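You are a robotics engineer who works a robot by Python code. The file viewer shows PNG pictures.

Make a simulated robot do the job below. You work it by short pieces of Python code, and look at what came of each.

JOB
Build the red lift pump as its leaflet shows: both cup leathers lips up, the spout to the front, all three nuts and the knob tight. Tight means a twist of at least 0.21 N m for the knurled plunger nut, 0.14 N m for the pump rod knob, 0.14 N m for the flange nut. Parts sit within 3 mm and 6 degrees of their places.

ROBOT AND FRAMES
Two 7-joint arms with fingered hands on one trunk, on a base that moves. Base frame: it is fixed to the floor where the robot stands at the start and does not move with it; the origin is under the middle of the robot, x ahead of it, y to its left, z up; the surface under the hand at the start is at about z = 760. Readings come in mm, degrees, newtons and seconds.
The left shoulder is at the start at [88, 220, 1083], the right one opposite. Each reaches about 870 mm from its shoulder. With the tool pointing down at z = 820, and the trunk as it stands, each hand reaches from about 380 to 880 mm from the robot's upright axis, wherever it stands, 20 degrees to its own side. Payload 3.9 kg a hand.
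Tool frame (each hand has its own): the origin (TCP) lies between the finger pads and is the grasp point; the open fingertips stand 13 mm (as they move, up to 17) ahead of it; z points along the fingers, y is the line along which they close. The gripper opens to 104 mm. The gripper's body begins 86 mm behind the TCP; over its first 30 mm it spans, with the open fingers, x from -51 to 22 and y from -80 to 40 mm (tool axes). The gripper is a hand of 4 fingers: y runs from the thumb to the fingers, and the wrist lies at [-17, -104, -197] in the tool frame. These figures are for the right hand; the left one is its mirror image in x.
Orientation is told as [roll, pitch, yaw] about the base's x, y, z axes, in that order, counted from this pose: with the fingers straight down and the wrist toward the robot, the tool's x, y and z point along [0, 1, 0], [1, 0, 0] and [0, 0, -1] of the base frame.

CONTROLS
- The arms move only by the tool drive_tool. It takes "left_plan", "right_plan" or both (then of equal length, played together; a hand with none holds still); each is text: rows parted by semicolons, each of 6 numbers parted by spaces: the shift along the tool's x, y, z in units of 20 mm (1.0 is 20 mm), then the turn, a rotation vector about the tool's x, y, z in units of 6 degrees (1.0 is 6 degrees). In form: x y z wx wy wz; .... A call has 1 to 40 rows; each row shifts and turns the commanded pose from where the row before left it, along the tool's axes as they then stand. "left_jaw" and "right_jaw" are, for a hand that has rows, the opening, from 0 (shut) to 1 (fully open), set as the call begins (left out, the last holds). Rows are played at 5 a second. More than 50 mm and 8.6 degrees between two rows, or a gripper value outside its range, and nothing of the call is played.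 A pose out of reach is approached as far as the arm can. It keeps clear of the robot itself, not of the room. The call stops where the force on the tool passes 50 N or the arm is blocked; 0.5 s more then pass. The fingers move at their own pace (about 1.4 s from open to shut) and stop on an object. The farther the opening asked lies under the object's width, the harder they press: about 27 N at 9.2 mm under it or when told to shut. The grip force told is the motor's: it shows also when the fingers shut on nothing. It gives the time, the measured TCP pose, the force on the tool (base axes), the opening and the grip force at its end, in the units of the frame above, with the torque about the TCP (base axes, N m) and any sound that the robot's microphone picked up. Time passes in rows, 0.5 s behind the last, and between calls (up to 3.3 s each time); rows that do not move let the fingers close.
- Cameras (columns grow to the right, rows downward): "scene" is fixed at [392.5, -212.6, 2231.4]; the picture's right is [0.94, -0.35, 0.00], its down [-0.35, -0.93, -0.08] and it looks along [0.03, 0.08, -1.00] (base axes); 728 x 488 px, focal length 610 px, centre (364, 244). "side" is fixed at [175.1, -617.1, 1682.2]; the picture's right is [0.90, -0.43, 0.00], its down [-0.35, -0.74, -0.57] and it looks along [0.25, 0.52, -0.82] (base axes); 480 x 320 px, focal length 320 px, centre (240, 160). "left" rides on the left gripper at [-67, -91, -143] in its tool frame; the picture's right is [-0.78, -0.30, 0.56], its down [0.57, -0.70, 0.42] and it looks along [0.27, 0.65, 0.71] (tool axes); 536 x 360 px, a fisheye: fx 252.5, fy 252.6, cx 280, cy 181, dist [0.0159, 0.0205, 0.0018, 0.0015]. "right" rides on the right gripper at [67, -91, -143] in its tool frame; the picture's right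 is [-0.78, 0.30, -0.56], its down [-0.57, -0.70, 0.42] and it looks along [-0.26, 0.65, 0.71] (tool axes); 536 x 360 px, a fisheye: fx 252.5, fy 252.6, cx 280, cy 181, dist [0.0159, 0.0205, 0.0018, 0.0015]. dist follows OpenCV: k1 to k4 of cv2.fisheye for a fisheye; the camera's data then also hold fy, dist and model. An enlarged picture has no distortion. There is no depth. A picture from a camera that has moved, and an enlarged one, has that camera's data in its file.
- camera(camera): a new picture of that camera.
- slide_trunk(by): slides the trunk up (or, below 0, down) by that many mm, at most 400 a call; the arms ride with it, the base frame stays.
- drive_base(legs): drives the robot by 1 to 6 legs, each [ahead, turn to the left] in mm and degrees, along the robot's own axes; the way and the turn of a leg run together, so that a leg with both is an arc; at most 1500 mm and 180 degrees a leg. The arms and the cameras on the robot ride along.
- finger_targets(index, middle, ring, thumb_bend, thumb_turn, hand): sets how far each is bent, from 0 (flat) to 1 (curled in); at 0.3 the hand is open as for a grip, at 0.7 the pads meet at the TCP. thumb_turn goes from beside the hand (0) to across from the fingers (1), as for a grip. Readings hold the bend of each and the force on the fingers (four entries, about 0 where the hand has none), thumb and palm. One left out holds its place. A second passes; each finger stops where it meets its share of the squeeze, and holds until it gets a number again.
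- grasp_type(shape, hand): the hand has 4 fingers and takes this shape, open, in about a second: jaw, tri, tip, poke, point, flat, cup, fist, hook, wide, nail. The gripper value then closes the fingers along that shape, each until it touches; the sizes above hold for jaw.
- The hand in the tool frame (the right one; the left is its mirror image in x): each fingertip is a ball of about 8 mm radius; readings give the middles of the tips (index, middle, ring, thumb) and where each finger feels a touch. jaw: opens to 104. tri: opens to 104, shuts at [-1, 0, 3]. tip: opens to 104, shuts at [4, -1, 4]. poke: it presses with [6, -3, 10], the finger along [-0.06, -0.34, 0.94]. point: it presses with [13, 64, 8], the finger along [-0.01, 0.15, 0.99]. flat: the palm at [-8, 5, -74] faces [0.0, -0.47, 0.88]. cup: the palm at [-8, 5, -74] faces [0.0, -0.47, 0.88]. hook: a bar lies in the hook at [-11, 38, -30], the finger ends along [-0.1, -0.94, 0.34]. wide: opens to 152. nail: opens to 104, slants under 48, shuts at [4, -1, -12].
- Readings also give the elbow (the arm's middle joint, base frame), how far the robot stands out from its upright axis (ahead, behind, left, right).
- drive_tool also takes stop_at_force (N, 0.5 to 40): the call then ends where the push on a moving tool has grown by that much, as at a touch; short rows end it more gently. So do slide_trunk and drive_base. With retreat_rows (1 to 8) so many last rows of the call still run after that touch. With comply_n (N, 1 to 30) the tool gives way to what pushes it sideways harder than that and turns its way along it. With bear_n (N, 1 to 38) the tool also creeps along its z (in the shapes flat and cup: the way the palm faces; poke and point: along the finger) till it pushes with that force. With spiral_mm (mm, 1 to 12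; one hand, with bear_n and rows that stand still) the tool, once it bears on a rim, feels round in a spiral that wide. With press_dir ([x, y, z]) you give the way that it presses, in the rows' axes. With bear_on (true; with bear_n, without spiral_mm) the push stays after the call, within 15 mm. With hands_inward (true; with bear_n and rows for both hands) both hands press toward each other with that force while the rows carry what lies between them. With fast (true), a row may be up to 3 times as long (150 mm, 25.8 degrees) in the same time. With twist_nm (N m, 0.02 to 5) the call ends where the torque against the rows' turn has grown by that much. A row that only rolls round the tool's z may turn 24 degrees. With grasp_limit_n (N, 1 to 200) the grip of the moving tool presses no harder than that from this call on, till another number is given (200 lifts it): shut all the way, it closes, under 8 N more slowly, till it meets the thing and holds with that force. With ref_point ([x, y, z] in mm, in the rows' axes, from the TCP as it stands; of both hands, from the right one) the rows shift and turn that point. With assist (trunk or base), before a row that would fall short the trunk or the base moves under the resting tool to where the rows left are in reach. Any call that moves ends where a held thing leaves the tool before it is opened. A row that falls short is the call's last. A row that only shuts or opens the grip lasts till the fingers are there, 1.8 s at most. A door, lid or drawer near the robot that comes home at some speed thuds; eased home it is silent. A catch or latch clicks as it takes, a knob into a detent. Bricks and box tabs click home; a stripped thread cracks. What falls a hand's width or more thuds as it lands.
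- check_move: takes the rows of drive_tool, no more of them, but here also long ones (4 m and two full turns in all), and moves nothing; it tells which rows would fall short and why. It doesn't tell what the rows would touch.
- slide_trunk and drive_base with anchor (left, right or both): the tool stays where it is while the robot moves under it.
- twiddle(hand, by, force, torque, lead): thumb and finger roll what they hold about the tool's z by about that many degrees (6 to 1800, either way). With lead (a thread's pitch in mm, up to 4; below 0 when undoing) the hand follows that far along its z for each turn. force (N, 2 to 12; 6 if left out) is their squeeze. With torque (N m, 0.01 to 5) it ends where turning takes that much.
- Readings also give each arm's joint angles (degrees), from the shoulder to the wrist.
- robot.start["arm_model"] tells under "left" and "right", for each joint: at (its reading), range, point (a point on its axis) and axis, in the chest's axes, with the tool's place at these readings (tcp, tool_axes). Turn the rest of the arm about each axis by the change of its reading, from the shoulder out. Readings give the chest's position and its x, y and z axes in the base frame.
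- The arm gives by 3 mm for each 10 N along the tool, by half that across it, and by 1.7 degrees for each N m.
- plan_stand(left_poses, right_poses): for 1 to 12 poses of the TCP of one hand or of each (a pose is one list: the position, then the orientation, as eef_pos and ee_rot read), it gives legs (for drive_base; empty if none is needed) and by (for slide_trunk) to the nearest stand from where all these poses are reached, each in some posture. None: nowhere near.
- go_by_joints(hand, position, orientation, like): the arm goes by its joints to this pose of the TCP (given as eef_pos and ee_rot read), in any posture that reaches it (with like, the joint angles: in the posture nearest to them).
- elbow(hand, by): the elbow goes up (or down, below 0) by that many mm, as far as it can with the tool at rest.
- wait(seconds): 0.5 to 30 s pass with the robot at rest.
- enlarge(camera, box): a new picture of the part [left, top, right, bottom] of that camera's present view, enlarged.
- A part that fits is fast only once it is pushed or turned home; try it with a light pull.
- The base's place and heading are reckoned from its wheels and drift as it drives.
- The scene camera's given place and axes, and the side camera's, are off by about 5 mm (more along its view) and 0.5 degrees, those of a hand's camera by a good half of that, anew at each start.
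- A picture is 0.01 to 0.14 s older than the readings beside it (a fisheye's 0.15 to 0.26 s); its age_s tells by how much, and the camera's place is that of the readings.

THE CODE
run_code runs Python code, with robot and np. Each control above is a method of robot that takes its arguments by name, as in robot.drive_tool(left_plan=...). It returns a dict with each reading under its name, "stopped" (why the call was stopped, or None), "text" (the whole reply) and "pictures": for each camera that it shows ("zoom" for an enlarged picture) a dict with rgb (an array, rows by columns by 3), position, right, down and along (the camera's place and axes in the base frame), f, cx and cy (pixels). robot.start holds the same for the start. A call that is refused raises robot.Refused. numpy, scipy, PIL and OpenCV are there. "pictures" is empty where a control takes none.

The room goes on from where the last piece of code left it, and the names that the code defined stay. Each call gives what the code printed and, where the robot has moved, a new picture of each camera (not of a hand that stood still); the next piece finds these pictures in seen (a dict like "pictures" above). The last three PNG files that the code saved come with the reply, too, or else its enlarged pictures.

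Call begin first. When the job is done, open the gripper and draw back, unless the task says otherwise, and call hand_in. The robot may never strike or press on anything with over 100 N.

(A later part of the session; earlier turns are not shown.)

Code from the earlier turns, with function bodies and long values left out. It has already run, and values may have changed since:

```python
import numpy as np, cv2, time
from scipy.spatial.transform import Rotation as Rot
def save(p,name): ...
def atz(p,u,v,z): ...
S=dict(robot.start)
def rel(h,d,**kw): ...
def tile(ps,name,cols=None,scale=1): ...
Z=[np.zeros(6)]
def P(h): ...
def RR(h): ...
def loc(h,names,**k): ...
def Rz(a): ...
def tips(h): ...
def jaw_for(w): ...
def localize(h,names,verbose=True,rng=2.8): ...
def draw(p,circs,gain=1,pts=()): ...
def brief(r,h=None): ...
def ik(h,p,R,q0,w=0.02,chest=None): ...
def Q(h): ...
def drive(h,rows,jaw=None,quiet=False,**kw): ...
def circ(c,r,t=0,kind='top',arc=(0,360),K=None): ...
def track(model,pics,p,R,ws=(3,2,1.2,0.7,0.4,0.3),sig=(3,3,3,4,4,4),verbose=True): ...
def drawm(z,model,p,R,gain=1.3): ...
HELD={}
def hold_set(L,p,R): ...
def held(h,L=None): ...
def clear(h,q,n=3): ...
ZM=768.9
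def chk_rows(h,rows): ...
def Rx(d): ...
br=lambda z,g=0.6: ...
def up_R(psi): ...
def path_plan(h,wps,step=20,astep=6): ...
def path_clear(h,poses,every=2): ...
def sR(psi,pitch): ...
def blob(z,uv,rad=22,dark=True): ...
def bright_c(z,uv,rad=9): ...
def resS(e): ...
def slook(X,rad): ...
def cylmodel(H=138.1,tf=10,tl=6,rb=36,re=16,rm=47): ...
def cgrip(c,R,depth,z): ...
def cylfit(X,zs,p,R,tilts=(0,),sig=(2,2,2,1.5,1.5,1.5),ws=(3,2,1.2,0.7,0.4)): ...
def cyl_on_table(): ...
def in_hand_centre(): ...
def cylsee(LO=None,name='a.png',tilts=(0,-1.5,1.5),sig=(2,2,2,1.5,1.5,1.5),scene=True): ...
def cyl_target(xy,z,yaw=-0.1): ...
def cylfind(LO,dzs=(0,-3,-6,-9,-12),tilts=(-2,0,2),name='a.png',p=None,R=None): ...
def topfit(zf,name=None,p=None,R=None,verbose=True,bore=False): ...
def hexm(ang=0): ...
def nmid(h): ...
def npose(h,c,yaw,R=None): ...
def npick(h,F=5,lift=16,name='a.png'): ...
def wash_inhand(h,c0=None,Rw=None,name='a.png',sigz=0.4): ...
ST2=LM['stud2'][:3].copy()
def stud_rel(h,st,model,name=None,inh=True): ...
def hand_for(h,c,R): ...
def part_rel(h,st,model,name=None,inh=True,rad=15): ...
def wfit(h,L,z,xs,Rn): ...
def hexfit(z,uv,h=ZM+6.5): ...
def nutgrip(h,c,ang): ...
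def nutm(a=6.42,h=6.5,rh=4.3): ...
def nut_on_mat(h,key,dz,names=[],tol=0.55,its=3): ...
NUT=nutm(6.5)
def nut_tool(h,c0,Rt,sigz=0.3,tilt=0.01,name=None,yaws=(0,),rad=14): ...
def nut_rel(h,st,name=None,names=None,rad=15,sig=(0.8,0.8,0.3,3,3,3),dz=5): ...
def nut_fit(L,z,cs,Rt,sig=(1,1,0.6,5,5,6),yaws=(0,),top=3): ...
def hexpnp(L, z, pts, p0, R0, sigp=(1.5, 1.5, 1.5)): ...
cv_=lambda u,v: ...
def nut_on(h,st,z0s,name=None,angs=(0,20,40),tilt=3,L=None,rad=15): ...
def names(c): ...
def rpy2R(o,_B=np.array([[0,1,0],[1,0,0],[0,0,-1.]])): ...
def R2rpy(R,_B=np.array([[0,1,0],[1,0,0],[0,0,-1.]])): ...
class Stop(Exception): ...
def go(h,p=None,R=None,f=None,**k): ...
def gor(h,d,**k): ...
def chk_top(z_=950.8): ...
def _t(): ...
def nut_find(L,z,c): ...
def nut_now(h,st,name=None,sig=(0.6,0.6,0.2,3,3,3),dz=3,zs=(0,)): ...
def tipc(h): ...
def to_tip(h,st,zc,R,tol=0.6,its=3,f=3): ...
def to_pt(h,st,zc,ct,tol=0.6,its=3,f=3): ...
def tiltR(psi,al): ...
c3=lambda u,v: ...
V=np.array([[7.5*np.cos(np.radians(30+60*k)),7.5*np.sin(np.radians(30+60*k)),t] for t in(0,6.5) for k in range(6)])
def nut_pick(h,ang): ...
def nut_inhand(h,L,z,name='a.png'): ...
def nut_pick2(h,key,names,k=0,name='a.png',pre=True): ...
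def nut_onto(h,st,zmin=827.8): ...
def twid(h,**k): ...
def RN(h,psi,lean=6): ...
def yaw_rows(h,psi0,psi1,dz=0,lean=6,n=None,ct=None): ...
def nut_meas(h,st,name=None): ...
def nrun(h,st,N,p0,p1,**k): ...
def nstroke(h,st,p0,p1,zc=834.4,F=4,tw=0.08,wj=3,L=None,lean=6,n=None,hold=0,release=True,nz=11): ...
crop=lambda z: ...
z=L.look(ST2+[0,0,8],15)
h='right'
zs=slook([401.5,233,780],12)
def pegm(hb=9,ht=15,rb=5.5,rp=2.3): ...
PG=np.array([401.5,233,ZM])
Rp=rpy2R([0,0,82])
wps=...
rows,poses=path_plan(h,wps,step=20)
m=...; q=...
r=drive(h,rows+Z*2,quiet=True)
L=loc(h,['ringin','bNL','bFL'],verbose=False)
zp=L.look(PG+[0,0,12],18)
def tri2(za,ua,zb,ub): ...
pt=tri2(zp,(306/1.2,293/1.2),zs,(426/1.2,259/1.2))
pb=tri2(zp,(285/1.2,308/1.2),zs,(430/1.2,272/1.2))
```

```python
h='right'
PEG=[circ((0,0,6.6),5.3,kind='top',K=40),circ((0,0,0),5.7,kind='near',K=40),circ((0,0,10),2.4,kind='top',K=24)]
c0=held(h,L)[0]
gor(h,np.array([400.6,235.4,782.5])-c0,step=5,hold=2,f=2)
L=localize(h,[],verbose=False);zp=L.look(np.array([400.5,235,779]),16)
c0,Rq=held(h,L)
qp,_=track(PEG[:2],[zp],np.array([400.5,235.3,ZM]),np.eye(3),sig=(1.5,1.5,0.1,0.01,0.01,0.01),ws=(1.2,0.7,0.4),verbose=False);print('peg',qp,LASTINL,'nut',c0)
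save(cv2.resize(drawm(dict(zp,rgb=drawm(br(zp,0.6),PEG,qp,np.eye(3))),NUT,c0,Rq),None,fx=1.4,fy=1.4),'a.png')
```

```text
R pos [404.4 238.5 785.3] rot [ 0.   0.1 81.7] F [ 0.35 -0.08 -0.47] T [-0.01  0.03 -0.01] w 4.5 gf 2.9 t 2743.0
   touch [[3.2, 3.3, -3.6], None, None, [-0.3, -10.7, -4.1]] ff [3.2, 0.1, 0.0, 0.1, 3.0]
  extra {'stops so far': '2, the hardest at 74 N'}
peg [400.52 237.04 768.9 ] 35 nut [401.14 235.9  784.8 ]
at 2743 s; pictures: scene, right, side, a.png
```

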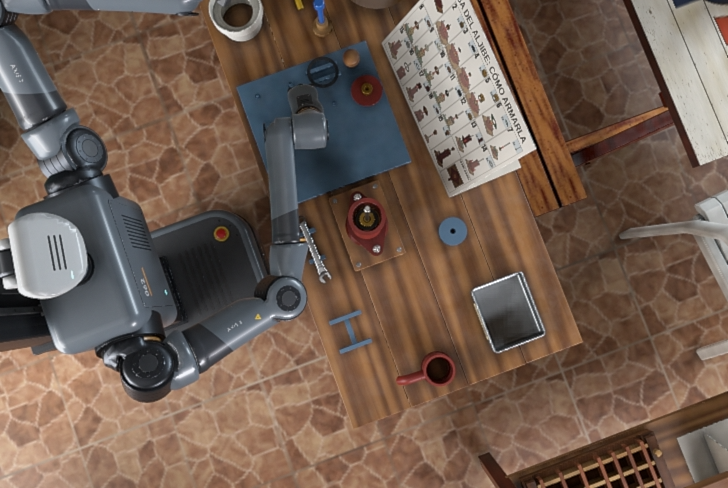

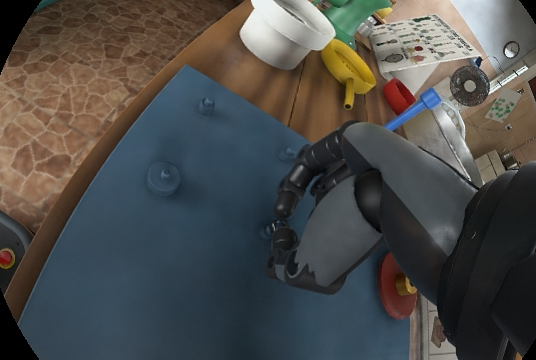

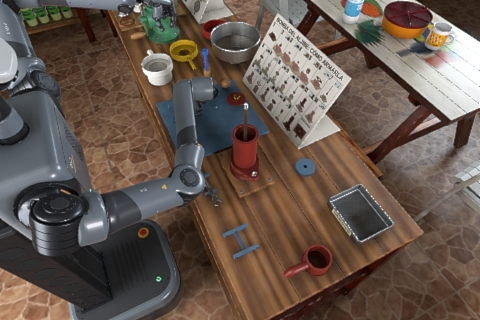

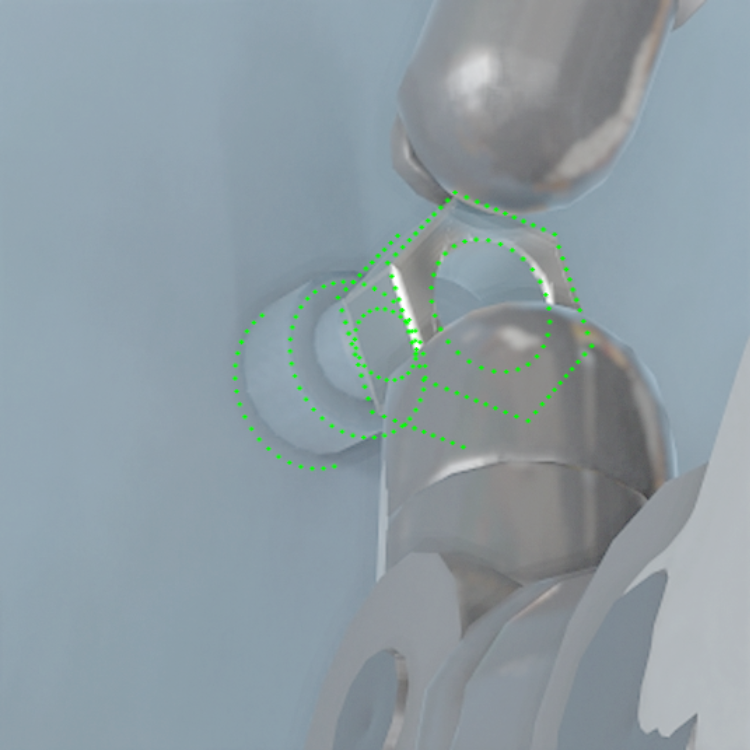

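```python
h='right'
gor(h,[-0.6,1.2,-3.5],step=2,hold=1,f=2)
r=rel(h,[0,0,-7],step=0.8,hold=2,quiet=True,stop_at_force=1.3);brief(r,h)
L=localize(h,[],verbose=False);zp=L.look(np.array([400.5,236,779]),16)
c0,Rq=held(h,L);print(c0)
save(cv2.resize(drawm(br(zp,0.6),NUT,c0,Rq),None,fx=1.4,fy=1.4),'a.png')
```

```text
R pos [405.  240.2 782.1] rot [ 0.   0.1 81.7] F [ 1.6 -0.2  0.3] T [ 0.    0.02 -0.01] w 4.5 gf 2.9 t 2744.2
   touch [[3.0, 3.2, -3.9], None, None, [-0.6, -10.3, -5.1]] ff [3.1, 0.0, 0.0, 0.0, 3.0]
  extra {'stops so far': '2, the hardest at 74 N'}
R pos [403.9 239.3 776.3] rot [ 0.   0.1 81.7] F [-0.1  0.4  0.8] T [0.01 0.   0.04] w 4.6 gf 3.0 t 2746.2
   touch [[3.1, 2.6, -5.6], None, None, [1.1, -10.1, -4.8]] ff [3.5, 0.0, 0.0, 0.0, 3.7]
  STOPPED: stopped in row 7 (right hand): the force on the tool changed by as much as was asked; the commanded pose now l
  extra {'stops so far': '2, the hardest at 74 N'}
R pos [403.9 239.3 776.3] rot [ 0.   0.1 81.7] F [-0.1  0.4  0.8] T [0.01 0.   0.04] w 4.6 gf 3.0 t 2746.2
   touch [[3.1, 2.6, -5.6], None, None, [1.1, -10.1, -4.8]] ff [3.5, 0.0, 0.0, 0.0, 3.7]
  STOPPED: stopped in row 7 (right hand): the force on the tool changed by as much as was asked; the commanded pose now l
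  extra {'stops so far': '2, the hardest at 74 N'}
[401.72 236.28 774.09]
at 2747 s; pictures: scene, right, side, a.png
```

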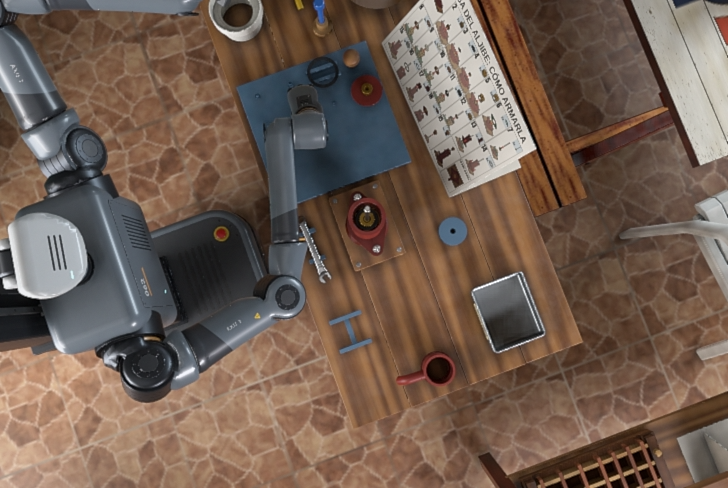

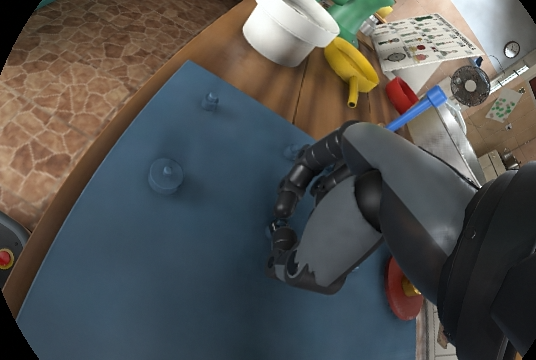

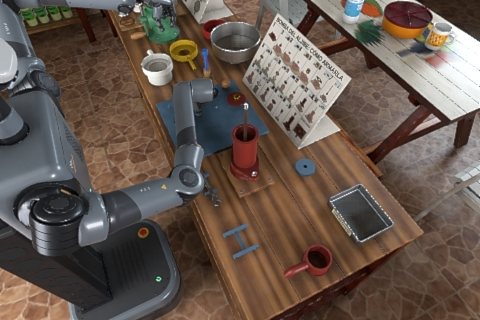

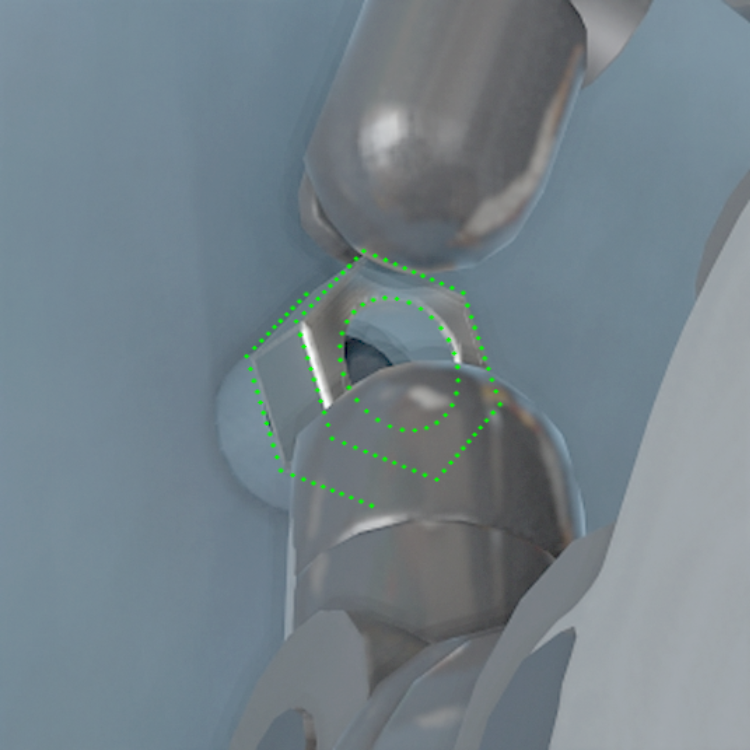

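```python
h='right'
r=drive(h,Z*5,jaw=jaw_for(24),grasp_limit_n=200,quiet=True);brief(r,h)
gor(h,[0,0,25],step=8,f=3)
wps=[([375,200,840],Rp),([325,60,880],Rp),([320,-130,900],Rp),([360,-260,900],rpy2R([0,0,45]))]
rows,poses=path_plan(h,wps);r=drive(h,rows,quiet=True);brief(r,h);assert not r['stopped']
zs=slook([400.5,234.3,780],12)
res=[]
for a_ in(0,15,30,45):
    for d in([0,0],[1,0],[0,1],[-1,0],[0,-1]):
        p,R=track(NUT[:2],[zs],np.array([400.4+d[0],234.2+d[1],775.3]),Rz(a_),sig=(2,2,0.05,0.01,0.01,10),ws=(2,1.0,0.5),verbose=False);res.append((LASTINL,p,R))
res.sort(key=lambda x:-x[0]);n,pP,RP=res[0];aP=np.degrees(np.arctan2(RP[1,0],RP[0,0]))%60;print(n,pP,aP)
save(drawm(br(zs,0.7),NUT[:2],pP,RP),'a.png')
def leanR(psi,al,off=-20):
    R=rpy2R([0,0,psi]);u=np.array([np.cos(np.radians(psi+off)),np.sin(np.radians(psi+off)),0]);return Rot.from_rotvec(u*np.radians(al)).as_matrix()@R
for k in(-1,0):
  for be in(-35,-40):
    psi=aP+60*k+20;R=leanR(psi,be);p=pP+[0,0,3.6]-R@tipc('left');q,e=ik('left',p,R,np.array([10,50,-20,125,20,-80,50.]));print(psi,be,np.round(q),round(e,1),clear('left',q,3),'wrist',p+R@[17,-104,-197],'ring',p+R@[45,35,-37])
```

```text
R pos [404.  239.4 776.1] rot [ 0.   0.1 81.7] F [-0.29  0.05 -0.01] T [ 0.02 -0.05  0.03] w 24.6 gf 0.1 t 2748.7
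  extra {'stops so far': '2, the hardest at 74 N'}
R pos [403.7 239.8 802.7] rot [ 0.   0.  81.7] F [-1.  -0.1  0.3] T [ 0.02 -0.01 -0.02] w 24.6 gf 0.0 t 2750.1
  extra {'stops so far': '2, the hardest at 74 N'}
R pos [ 360.1 -261.1  900.5] rot [ 0.   0.1 45.2] F [ 0.  -0.2  0. ] T [-0.01 -0.02 -0.01] w 24.6 gf 0.0 t 2756.4
  extra {'stops so far': '2, the hardest at 74 N'}
78 [401.12 235.76 775.3 ] 32.03338635002336
-7.966613649976637 -35 [  9.  39.  -1. 112.  66. -82.  24.] 0.0 [(36, 'palm', 'table'), (73, 'neck', 'table'), (98, 'palm', 'bottle')] wrist [356.53 375.09 952.27] ring [448.77 290.7  778.84]
-7.966613649976637 -40 [  9.  37.   2. 109.  70. -84.  23.] 0.0 [(29, 'palm', 'table'), (67, 'neck', 'table'), (90, 'wrist', 'bottle')] wrist [363.43 388.09 942.71] ring [448.64 290.46 772.67]
52.03338635002336 -35 [ -4.  27. -13. 130.   7. -82.  87.] 0.0 [(36, 'palm', 'table'), (73, 'neck', 'table'), (126, 'fore', 'table')] wrist [258.17 266.81 952.27] ring [377.37 304.49 778.84]
52.03338635002336 -40 [ -7.  24. -10. 130.   9. -77.  86.] 0.0 [(29, 'palm', 'table'), (67, 'neck', 'table'), (118, 'wrist', 'table')] wrist [250.36 279.29 942.71] ring [377.51 304.26 772.67]
at 2757 s; pictures: scene, right, side, a.png
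```

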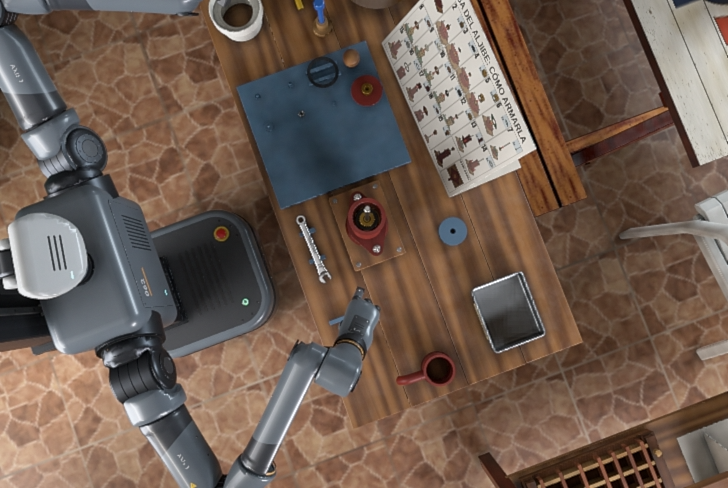

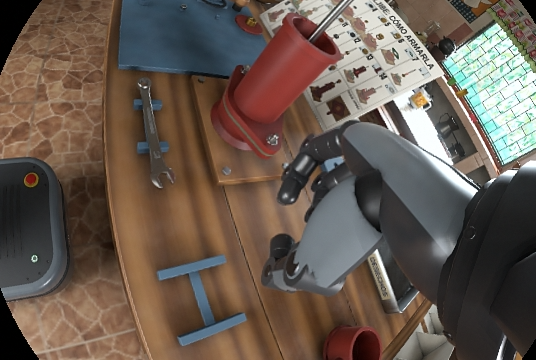

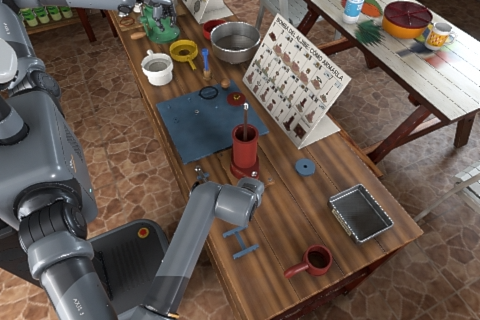

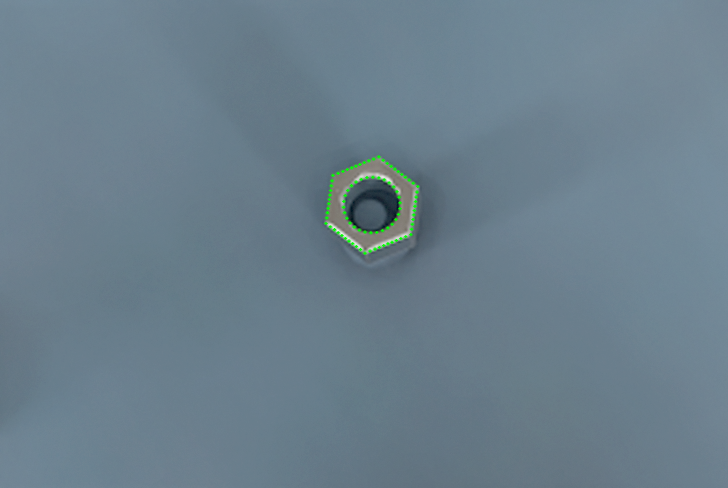

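```python
h='left'
print(S['left_shape'])
RP1=leanR(aP+20,-36);cP=pP+[0,0,3.5]
pP1=cP-RP1@tipc(h)
wps=[([380,300,930],rpy2R([0,0,40])),(pP1+[0,0,70],RP1)]
rows,poses=path_plan(h,wps);path_clear(h,poses,5);print(chk_rows(h,rows))
r=drive(h,rows,jaw=jaw_for(24),grasp_limit_n=200,quiet=True);brief(r,h);assert not r['stopped']
go(h,pP1+[0,0,14],RP1,step=8,hold=2,f=2.5)
def peg_nut(h,ct,names,its=3,zoff=0,name='a.png'):
    for i in range(its+1):
        L=loc(h,names,verbose=False);z=L.look(cP,20);best=None
        for d in([0,0],[1,0],[-1,0],[0,1],[0,-1]):
            q,Rq=track(NUT,[z],pP+np.r_[d,0],RP,sig=(1.5,1.5,0.4,0.01,0.01,3),ws=(1.0,0.6,0.35,0.2),verbose=False)
            if best is None or LASTINL>best[0]: best=(LASTINL,q,Rq)
        n,q,Rq=best;e=q+[0,0,3.4+zoff]-(L.p+L.R@ct);print('  nut',q,n,'err',e,L.n)
        if (np.hypot(*e[:2])<0.6 and abs(e[2])<0.6) or i==its: break
        gor(h,e*0.85,step=3,hold=2,f=2)
    tile([drawm(br(z,0.6),NUT,q,Rq),draw(br(z,0.6),[],1)],name,2,1.2)
    return L,q,Rq
L,q,Rq=peg_nut(h,tipc(h),['bNL','bFL','ringin','stud1'],its=0)
```

```text
tip
0 [ 31. 122. -29. 121.  86. -57.  61.] 0.0 [(178, 'palm', 'bottle'), (236, 'neck', 'bottle')]
5 [ 30. 108. -25. 133.  69. -75.  84.] 0.0 [(151, 'palm', 'bottle'), (225, 'neck', 'bottle')]
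10 [ 36.  89. -33. 138.  56. -91. 102.] 0.0 [(152, 'palm', 'bottle'), (200, 'palm', 'table')]
15 [ 16.  89. -30. 140.  41. -68. 127.] 0.0 [(122, 'palm', 'table'), (137, 'palm', 'bottle')]
16 [ 13.  86. -30. 140.  36. -64. 131.] 0.0 [(105, 'palm', 'table'), (139, 'palm', 'bottle')]
every row is in reach
left fingertips at the last pose, as now bent (base frame): [[417.0, 246.0, 848.0], [374.0, 265.0, 882.0], [356.0, 275.0, 879.0], [386.0, 223.0, 852.0]]
L pos [397.7 238.  850.6] rot [-34.4  11.6  48.3] F [-0.1  0.2  0.3] T [0. 0. 0.] w 24.8 gf 0.1 t 2760.7
  extra {'stops so far': '2, the hardest at 74 N'}
L pos [397.8 239.9 793.4] rot [-34.3  11.6  48.1] F [ 0.17 -0.47 -0.12] T [-0.04  0.03  0.01] w 24.8 gf 0.1 t 2763.4
  extra {'stops so far': '2, the hardest at 74 N'}
  nut [401.65 236.2  775.03] 110 err [ -0.34   0.13 -13.13] ['bFL', 'ringin']
at 2764 s; pictures: scene, left, side, a.png
```

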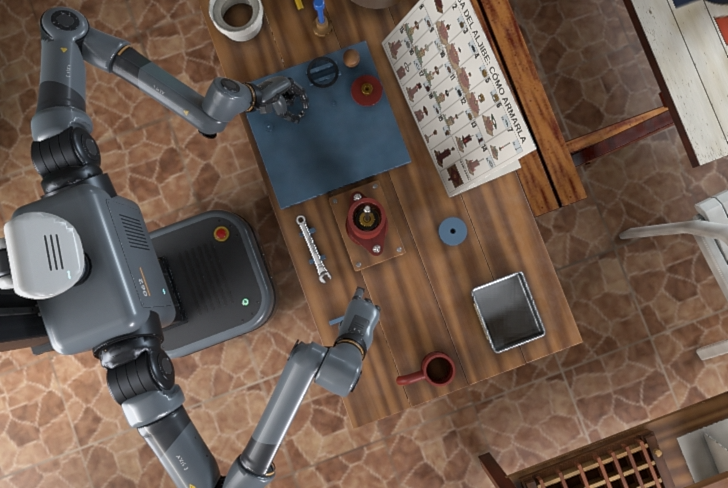

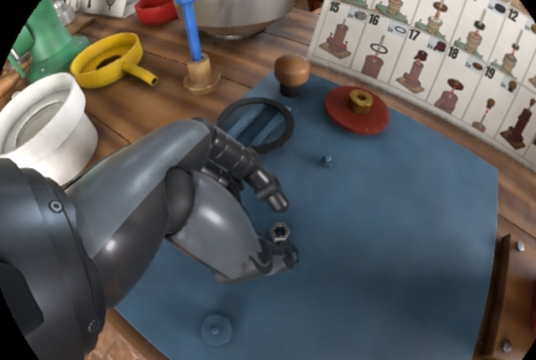

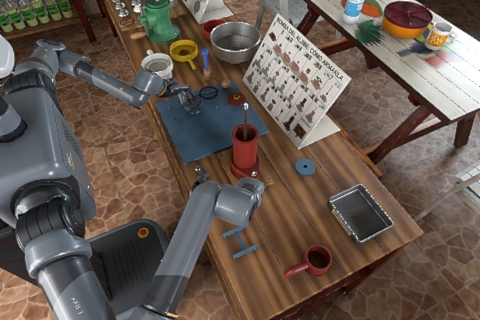

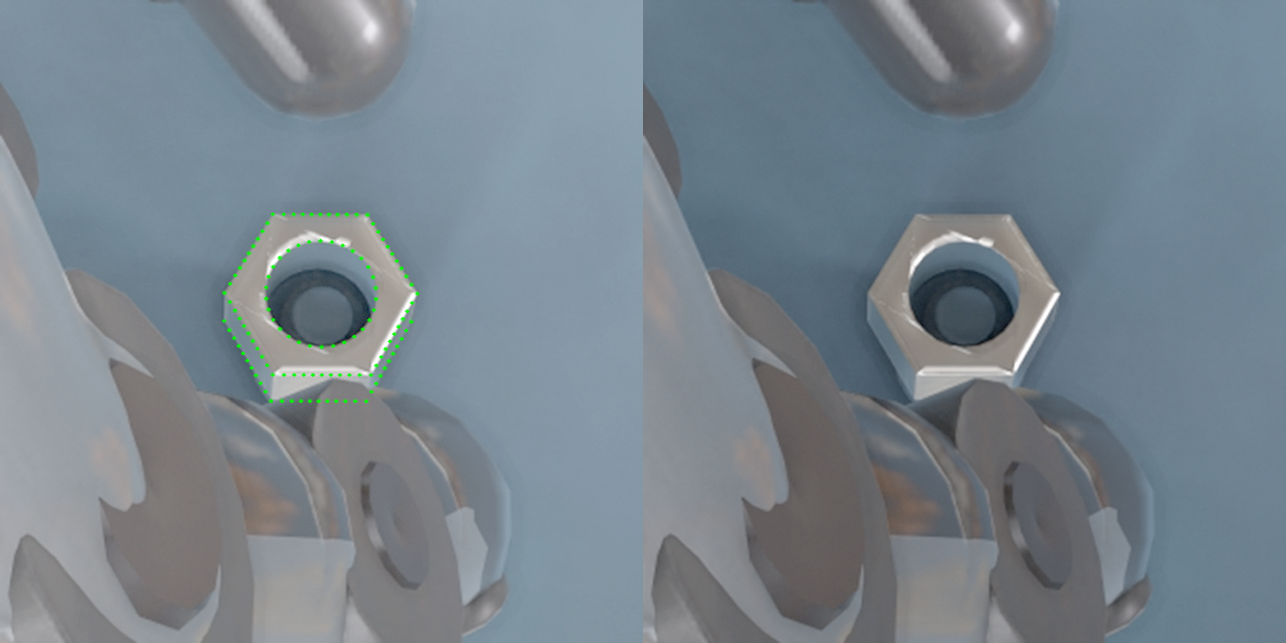

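```python
h='left'
v_=np.array([np.cos(np.radians(aP+90)),np.sin(np.radians(aP+90)),0])
gor(h,np.array([-0.3,0.1,-11.5])+0.8*v_,step=2,hold=2,f=2)
ctb=tipc(h)-RR(h).T@(0.8*v_)
L,q,Rq=peg_nut(h,ctb,['bNL','bFL','ringin','stud1'],its=3,name='b.png')
r=drive(h,Z*12,jaw=jaw_for(2),grasp_limit_n=4,quiet=True);brief(r,h);print(tips(h)[[0,3]].tolist())
gor(h,[0,0,8],step=2,hold=2,f=3)
L=loc(h,['bNL','bFL','ringin'],verbose=False);z=L.look(cP+[0,0,8],16)
n,p,R=nut_fit(L,z,[L.R.T@(q+[dx,dy,8]-L.p) for dx,dy in((0,0),(1,0),(0,1),(-1,0),(0,-1))],Rq,sig=(1,1,0.6,5,5,5))
hold_set(L,p,R);print('centre in tool',L.R.T@(p+R[:,2]*3.25-L.p))
tile([drawm(br(z,0.6),NUT,p,R),draw(br(z,0.6),[],1)],'a.png',2,1.2)
```

```text
L pos [397.8 239.5 782. ] rot [-34.3  11.5  48.2] F [0.35 0.06 0.97] T [ 0.03 -0.03  0.  ] w 25.2 gf 0.0 t 2765.7
   touch [[-4.0, 20.1, 12.6], None, None, None] ff [0.9, 0.0, 0.0, 0.1, 0.1]
  extra {'stops so far': '2, the hardest at 74 N'}
  nut [401.47 236.11 775.06] 119 err [-0.46  0.57 -1.97] ['bFL', 'ringin']
L pos [397.5 239.6 782.4] rot [-34.3  11.5  48.1] F [-0.1 -0.2  0.4] T [0.02 0.   0.  ] w 24.0 gf 0.1 t 2767.2
   touch [[-3.4, 20.6, 12.6], None, None, None] ff [0.9, 0.0, 0.0, 0.1, 0.1]
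  STOPPED: stopped in row 2 (left hand): the force on the tool changed by as much as was asked; the commanded pose now li
  extra {'stops so far': '2, the hardest at 74 N'}
Traceback (most recent call last):
  File "code372", line 6, in <module>
    L,q,Rq=peg_nut(h,ctb,['bNL','bFL','ringin','stud1'],its=3,name='b.png')
           ~~~~~~~^^^^^^^^^^^^^^^^^^^^^^^^^^^^^^^^^^^^^^^^^^^^^^^^^^^^^^^^^
  File "code371", line 18, in peg_nut
    gor(h,e*0.85,step=3,hold=2,f=2)
    ~~~^^^^^^^^^^^^^^^^^^^^^^^^^^^^
  File "code321", line 13, in gor
    def gor(h,d,**k): return go(h,P(h)+np.array(d,float),**k)
                             ~~^^^^^^^^^^^^^^^^^^^^^^^^^^^^^^
  File "code321", line 11, in go
    if r.get('stopped'): raise Stop(r['stopped'])
                         ^^^^^^^^^^^^^^^^^^^^^^^^
Stop: stopped in row 2 (left hand): the force on the tool changed by as much as was asked; the commanded pose now lies on the row's line, as far along as the tool got
at 2767 s; pictures: scene, left, side, 8100_zoom.png, 8101_zoom.png, 8102_zoom.png
```

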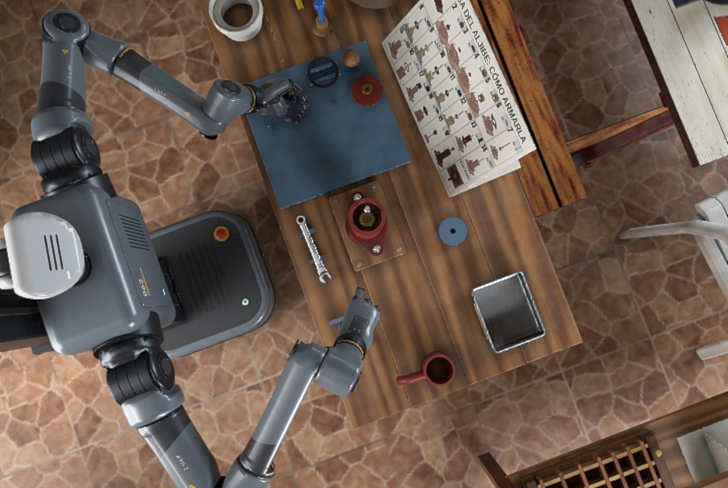

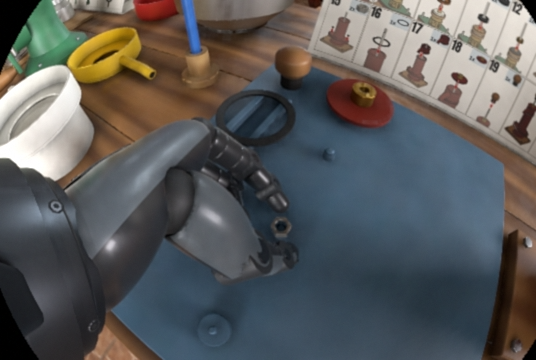

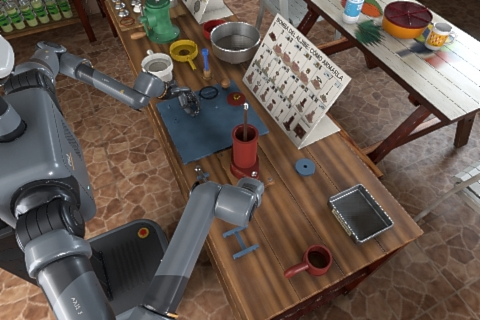

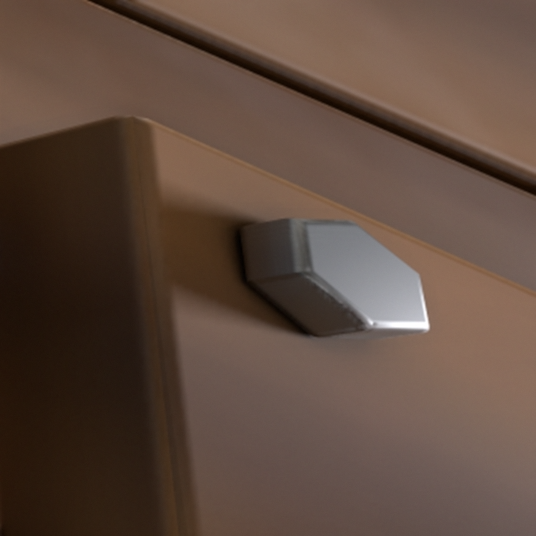

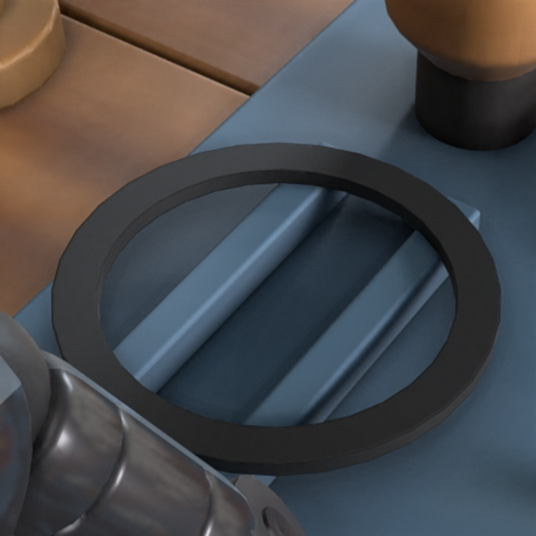

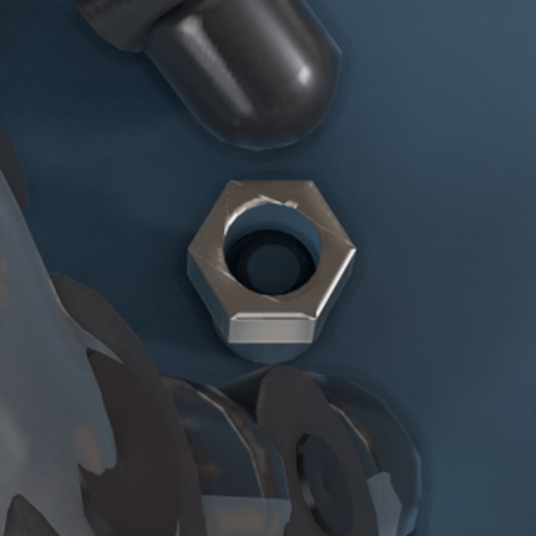

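```python
h='left'
ti_=np.array([-7.8,9.5,4.3]);th_=np.array([0.5,-12,1.8])
for sg in(1,-1):
    Rr=Rot.from_rotvec(v_*np.radians(6*sg)).as_matrix()@RR(h);print(sg,(Rr@ti_)[2]-(Rr@th_)[2])
    if abs((Rr@ti_)[2]-(Rr@th_)[2])<1.5: Rlev=Rr
c_=P(h)+RR(h)@tipc(h)
go(h,c_+[-0.4,0.5,-0.3]-Rlev@tipc(h),Rlev,step=1,astep=1.5,hold=2,f=3)
L=loc(h,['bNL','bFL','ringin'],verbose=False);print('index',L.p+L.R@ti_,'thumb',L.p+L.R@th_,'nut',q)
r=drive(h,Z*12,jaw=jaw_for(2),grasp_limit_n=4,quiet=True);brief(r,h);print(tips(h)[[0,3]].tolist())
gor(h,[0,0,8],step=2,hold=2,f=3)
L=loc(h,['bNL','bFL','ringin'],verbose=False);z=L.look(cP+[0,0,8],16)
n,p,R=nut_fit(L,z,[L.R.T@(q+[dx,dy,8]-L.p) for dx,dy in((0,0),(1,0),(0,1),(-1,0),(0,-1))],Rq,sig=(1,1,0.6,5,5,5))
hold_set(L,p,R);print('centre in tool',L.R.T@(p+R[:,2]*3.25-L.p))
tile([drawm(br(z,0.6),NUT,p,R),draw(br(z,0.6),[],1)],'a.png',2,1.2)
```

```text
1 -4.125010506598489
-1 0.690275581795198
L pos [398.7 239.8 782.4] rot [-35.9   5.5  48.1] F [ 0.36 -0.08  0.16] T [0.02 0.02 0.02] w 24.1 gf 0.0 t 2768.8
  extra {'stops so far': '2, the hardest at 74 N'}
index [410.76 241.77 781.89] thumb [390.18 231.11 781.12] nut [401.65 236.2  775.03]
L pos [398.6 239.6 782.4] rot [-36.    5.5  47.8] F [-0.14  0.07 -0.06] T [-0.03 -0.01  0.02] w 9.5 gf 4.0 t 2772.4
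   touch [[-5.9, 4.1, 3.3], None, None, [-1.2, -9.2, 3.1]] ff [4.1, 0.0, 0.0, 0.0, 4.0]
  extra {'stops so far': '2, the hardest at 74 N'}
[[-8.1, 9.3, 3.6], [0.6, -15.1, 2.4]]
L pos [398.8 240.9 789.5] rot [-35.8   5.5  47.9] F [-0.04 -0.12  0.15] T [-0.01  0.    0.03] w 9.5 gf 4.0 t 2773.9
   touch [[-5.4, 3.8, 4.1], None, None, [-3.0, -9.6, 2.9]] ff [4.0, 0.0, 0.1, 0.0, 4.0]
  extra {'stops so far': '2, the hardest at 74 N'}
   67 [401.29 236.02 782.6 ] tool [-1.35 -1.06  8.22] tilt [ 4.9 -2.6] ang 30.5
   66 [402.01 236.79 782.55] tool [-1.4  -0.    8.19] tilt [-1.2  3.1] ang 30.0
   66 [400.44 236.81 782.25] tool [-0.21 -1.    7.82] tilt [ 2.2 -8.6] ang 33.3
centre in tool [-3.49 -1.29  5.79]
at 2774 s; pictures: scene, left, side, a.png
```

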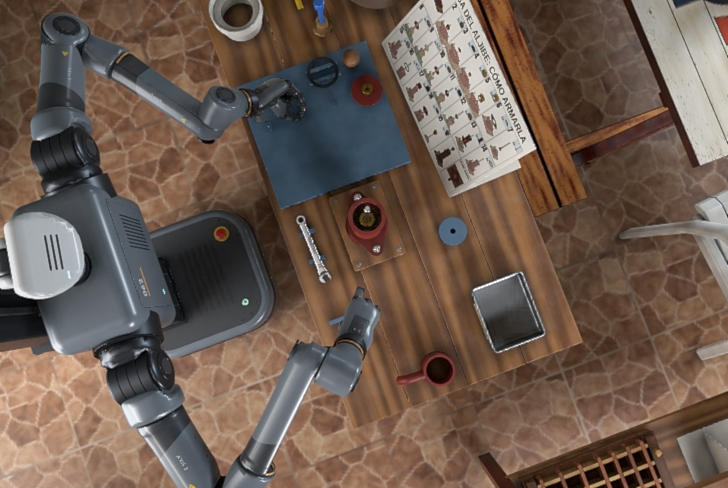

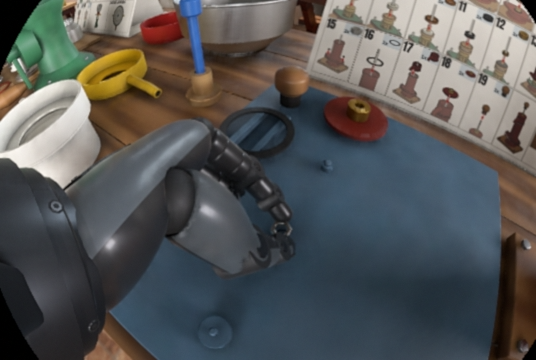

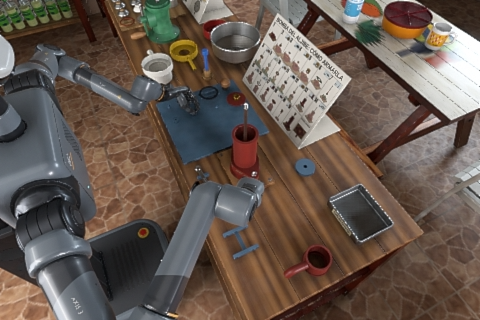

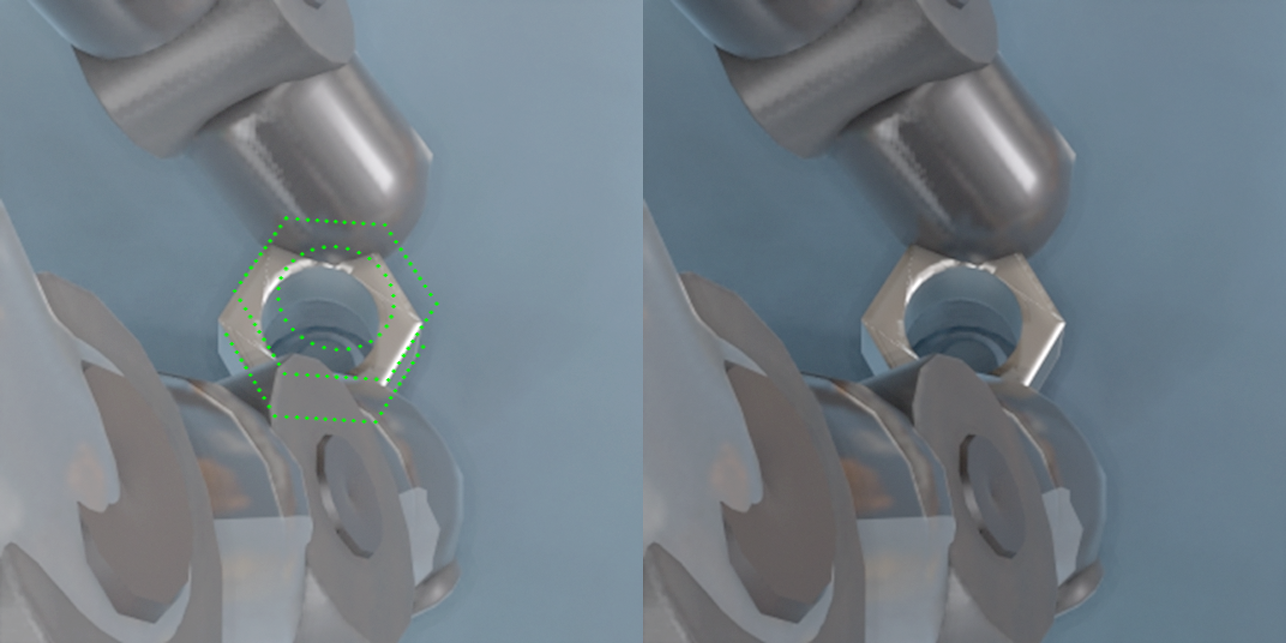

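```python
h='left'
u_=np.array([np.cos(np.radians(aP)),np.sin(np.radians(aP)),0])
n,p,R=nut_fit(L,z,[L.R.T@(q-u_*a_+v_*b_+[0,0,7.5]-L.p) for a_ in(1,2,3) for b_ in(0,0.8)],Rq,sig=(1,1,0.4,3,3,3))
hold_set(L,p,R);cN=L.R.T@(p+R[:,2]*3.25-L.p);print('centre in tool',cN)
save(drawm(br(z,0.6),NUT,p,R),'b.png')
Rg0=RR(h).copy()
def flipR(th,dyaw): return Rz(dyaw)@Rot.from_rotvec(u_*np.radians(th)).as_matrix()@Rg0
RF2=flipR(104,-88-aP);cF=np.array([358,120,ZM+8.1]);pF2=cF-RF2@cN
print('z axis',RF2[:,2],'cam',pF2+RF2@[-67,-91,-143],'wrist',pF2+RF2@[17,-104,-197],'corner',pF2+RF2@[-22,-80,-86])
wps=[(P(h)+[0,0,15],Rg0),([405,190,805],flipR(30,-30)),([400,140,805],flipR(40,-80)),(pF2+[20,0,45],flipR(70,-110)),(pF2+[0,0,40],RF2)]
rows,poses=path_plan(h,wps,step=15,astep=7.5);print(len(rows));path_clear(h,poses+[(pF2,RF2)],3);print(chk_rows(h,rows))
```

```text
93 [400.1  236.02 782.46] tool [-0.51 -1.84  7.88] tilt [-4.4 -2.3] ang 30.2
   91 [400.13 236.03 782.38] tool [-0.48 -1.8   7.95] tilt [-4.4 -2.3] ang 30.2
   90 [400.12 236.02 782.46] tool [-0.52 -1.83  7.89] tilt [-4.6 -2.3] ang 30.1
centre in tool [-2.31 -2.42  5.24]
z axis [ 0.93 -0.05 -0.37] cam [191.24 193.9  749.88] wrist [171.76 233.54 840.38] corner [261.46 193.35 771.4 ]
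25
0 [  5.  75. -35. 135.  13. -63. 131.] 0.0 [(59, 'palm', 'table'), (88, 'neck', 'table')]
3 [ 18.  74. -44. 134.  19. -69. 112.] 0.0 [(75, 'palm', 'table'), (99, 'neck', 'table')]
6 [ 31.  69. -52. 132.  23. -77.  93.] 0.0 [(86, 'palm', 'table'), (108, 'neck', 'table')]
9 [ 32.  73. -54. 133.  25. -62.  75.] 0.0 [(88, 'palm', 'table'), (107, 'neck', 'table')]
12 [ 36.  76. -57. 132.  33. -50.  55.] 0.0 [(89, 'palm', 'table'), (107, 'neck', 'table')]
15 [ 36.  78. -60. 134.  27. -41.  41.] 0.0 [(97, 'palm', 'table'), (108, 'neck', 'table')]
18 [ 31.  81. -61. 137.  11. -33.  33.] 0.0 [(104, 'palm', 'table'), (107, 'neck', 'table')]
21 [ 11.  76. -50. 135. -20. -24.  32.] 0.0 [(81, 'cam', 'table'), (84, 'neck', 'table')]
24 [-17.  50. -28. 126. -49.  -1.  18.] 0.0 [(49, 'neck', 'table'), (51, 'cam', 'table')]
25 [-20.  40. -27. 120. -51.   6.  11.] 0.0 [(12, 'neck', 'table'), (19, 'palm', 'table')]
every row is in reach
left fingertips at the last pose, as now bent (base frame): [[355.0, 107.0, 818.0], [309.0, 127.0, 852.0], [308.0, 137.0, 871.0], [356.0, 132.0, 818.0]]
at 2774 s; pictures: scene, side, b.png
```

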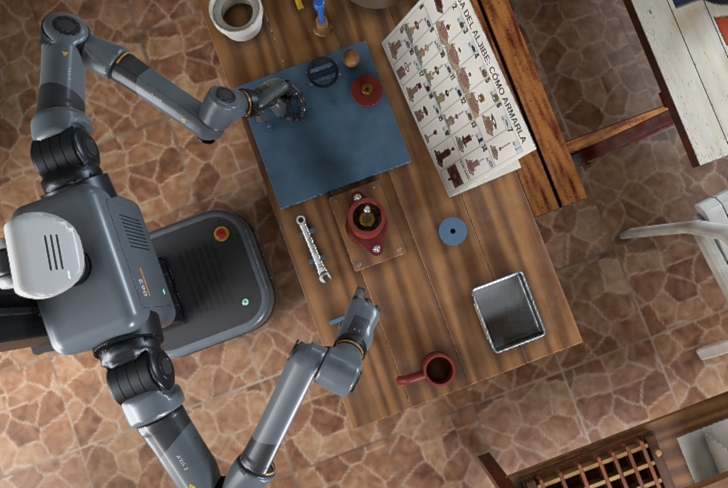

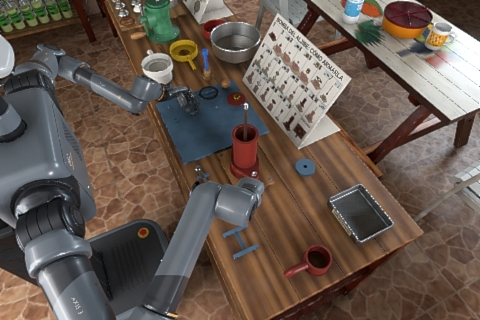

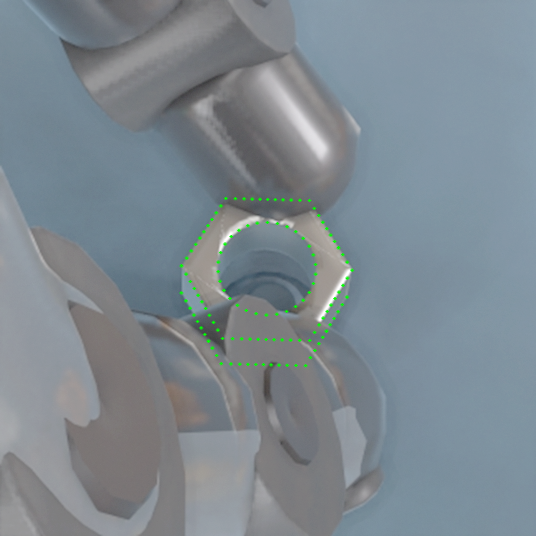

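```python
h='left'
def flipplan(ud,th,c):
    RF2=flipR(th,ud-aP);pF2=np.array([c[0],c[1],ZM+8.1])-RF2@cN
    wps=[(P(h)+[0,0,15],Rg0),([405,190,805],flipR(30,-25)),([400,140,805],flipR(40,ud-aP+35)),(pF2+[20,0,40],flipR(70,ud-aP+8)),(pF2+[0,0,35],RF2)]
    rows,poses=path_plan(h,wps,step=15,astep=7.5);q=Q(h);qs=[]
    for pp_,RR_ in poses+[(pF2+[0,0,15],RF2),(pF2,RF2)]: q,e=ik(h,pp_,RR_,q);qs.append(q)
    qs=np.array(qs);print(ud,th,c,'q',np.round(q),'max q6',qs[:,5].max().round(),'max q4',qs[:,3].max().round(),'cam',pF2+RF2@[-67,-91,-143],'corner',pF2+RF2@[-22,-80,-86],clear(h,q,2))
    return rows,pF2,RF2
for ud,c in[(-75,(358,120)),(-62,(358,130)),(-50,(355,140)),(-62,(365,100))]: flipplan(ud,104,c)
```

```text
-75 104 (358, 120) q [ 13.  68. -66. 122. -71. -41.  59.] max q6 -41.0 max q4 138.0 cam [178.89 154.49 749.88] corner [247.43 169.75 771.4 ] [(19, 'neck', 'table'), (21, 'palm', 'table')]
-62 104 (358, 130) q [ 28.  65. -84. 124. -58. -65.  53.] max q6 -60.0 max q4 139.0 cam [175.72 123.32 749.88] corner [239.07 153.61 771.4 ] [(20, 'palm', 'table'), (24, 'neck', 'table')]
-50 104 (355, 140) q [ 38.  59. -95. 123. -49. -85.  53.] max q6 -63.0 max q4 138.0 cam [178.09  95.56 749.88] corner [233.77 138.36 771.4 ] [(20, 'palm', 'table'), (26, 'neck', 'table')]
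-62 104 (365, 100) q [ 34.  59. -89. 122. -54. -69.  51.] max q6 -63.0 max q4 136.0 cam [182.72  93.32 749.88] corner [246.07 123.61 771.4 ] [(19, 'palm', 'table'), (20, 'neck', 'table')]
at 2774 s; pictures: none, as the robot has not moved
```

```python
h='left'
rows,pF2,RF2=flipplan(-70,104,(358,120))
r=drive(h,rows,quiet=True);brief(r,h);assert not r['stopped'];print(Q(h))
go(h,pF2+[0,0,5],RF2,step=6,hold=1,f=2.5)
r=rel(h,[0,0,-7.5],step=0.7,hold=2,quiet=True,stop_at_force=1.3);brief(r,h)
X=localize(h,[],verbose=False);z=X.look(X.p+X.R@cN,18)
p0,Rq=held(h,X)
n,p,R=nut_fit(X,z,[HELD[h][0]+d for d in([0,0,0],[0.5,0,0.6],[1,0,1.2],[0,0.6,0],[0,-0.6,0])],Rq,sig=(1,1,1,5,5,5));print(np.degrees(np.arccos(R[2,2])),(p+V@R.T)[:,2].min(),p+R[:,2]*3.25)
tile([drawm(br(z,0.6),NUT,p,R),draw(br(z,0.6),[],1)],'a.png',2,1.2)
```

```text
-70 104 (358, 120) q [ 20.  67. -75. 123. -65. -51.  56.] max q6 -51.0 max q4 138.0 cam [176.56 138.75 749.88] corner [243.52 159.93 771.4 ] [(21, 'palm', 'table'), (22, 'neck', 'table')]
L pos [354.5 116.6 819.4] rot [ 66.6 -17.1 -68.1] F [-0.7 -0.9  0.8] T [ 0.01  0.   -0.02] w 9.5 gf 3.9 t 2779.6
   touch [[-5.3, 3.6, 3.8], None, None, [-1.6, -9.3, 3.7]] ff [3.9, 0.0, 0.1, 0.0, 3.9]
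  extra {'stops so far': '2, the hardest at 74 N'}
[ 20.4  70.2 -71.3 130.6 -57.7 -51.5  49.4]
L pos [354.3 117.7 787.2] rot [ 67.1 -16.7 -68.5] F [0.5 0.4 1. ] T [0.03 0.   0.01] w 9.5 gf 4.0 t 2781.2
   touch [[-5.9, 4.2, 3.6], None, None, [-2.2, -8.3, 3.0]] ff [4.0, 0.0, 0.0, 0.1, 3.9]
  extra {'stops so far': '2, the hardest at 74 N'}
L pos [354.1 116.8 781.9] rot [ 67.  -16.6 -68.5] F [1.2 0.5 2.1] T [ 0.02 -0.04 -0.01] w 8.7 gf 3.6 t 2783.8
   touch [[-5.4, 4.0, 4.2], None, None, [-2.7, -9.8, 4.1]] ff [3.4, 0.0, 0.1, 0.0, 4.1]
  STOPPED: stopped in row 10 (left hand): the force on the tool changed by as much as was asked; the commanded pose now l
  extra {'stops so far': '2, the hardest at 74 N'}
L pos [354.1 116.8 781.9] rot [ 67.  -16.6 -68.5] F [1.2 0.5 2.1] T [ 0.02 -0.04 -0.01] w 8.7 gf 3.6 t 2783.8
   touch [[-5.4, 4.0, 4.2], None, None, [-2.7, -9.8, 4.1]] ff [3.4, 0.0, 0.1, 0.0, 4.1]
  STOPPED: stopped in row 10 (left hand): the force on the tool changed by as much as was asked; the commanded pose now l
  extra {'stops so far': '2, the hardest at 74 N'}
   30 [359.76 119.09 779.33] tool [-0.54 -2.22  7.63] tilt [-55.6  -8.9] ang -80.1
   28 [360.34 119.41 779.5 ] tool [-0.1  -2.26  8.16] tilt [-54.8 -12.2] ang -77.0
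   22 [360.15 118.88 779.54] tool [-0.32 -1.84  7.85] tilt [-53.  -18.6] ang -70.0
100.71036761733635 770.7661143200445 [356.61 118.58 778.72]
at 2784 s; pictures: scene, left, side, a.png
```

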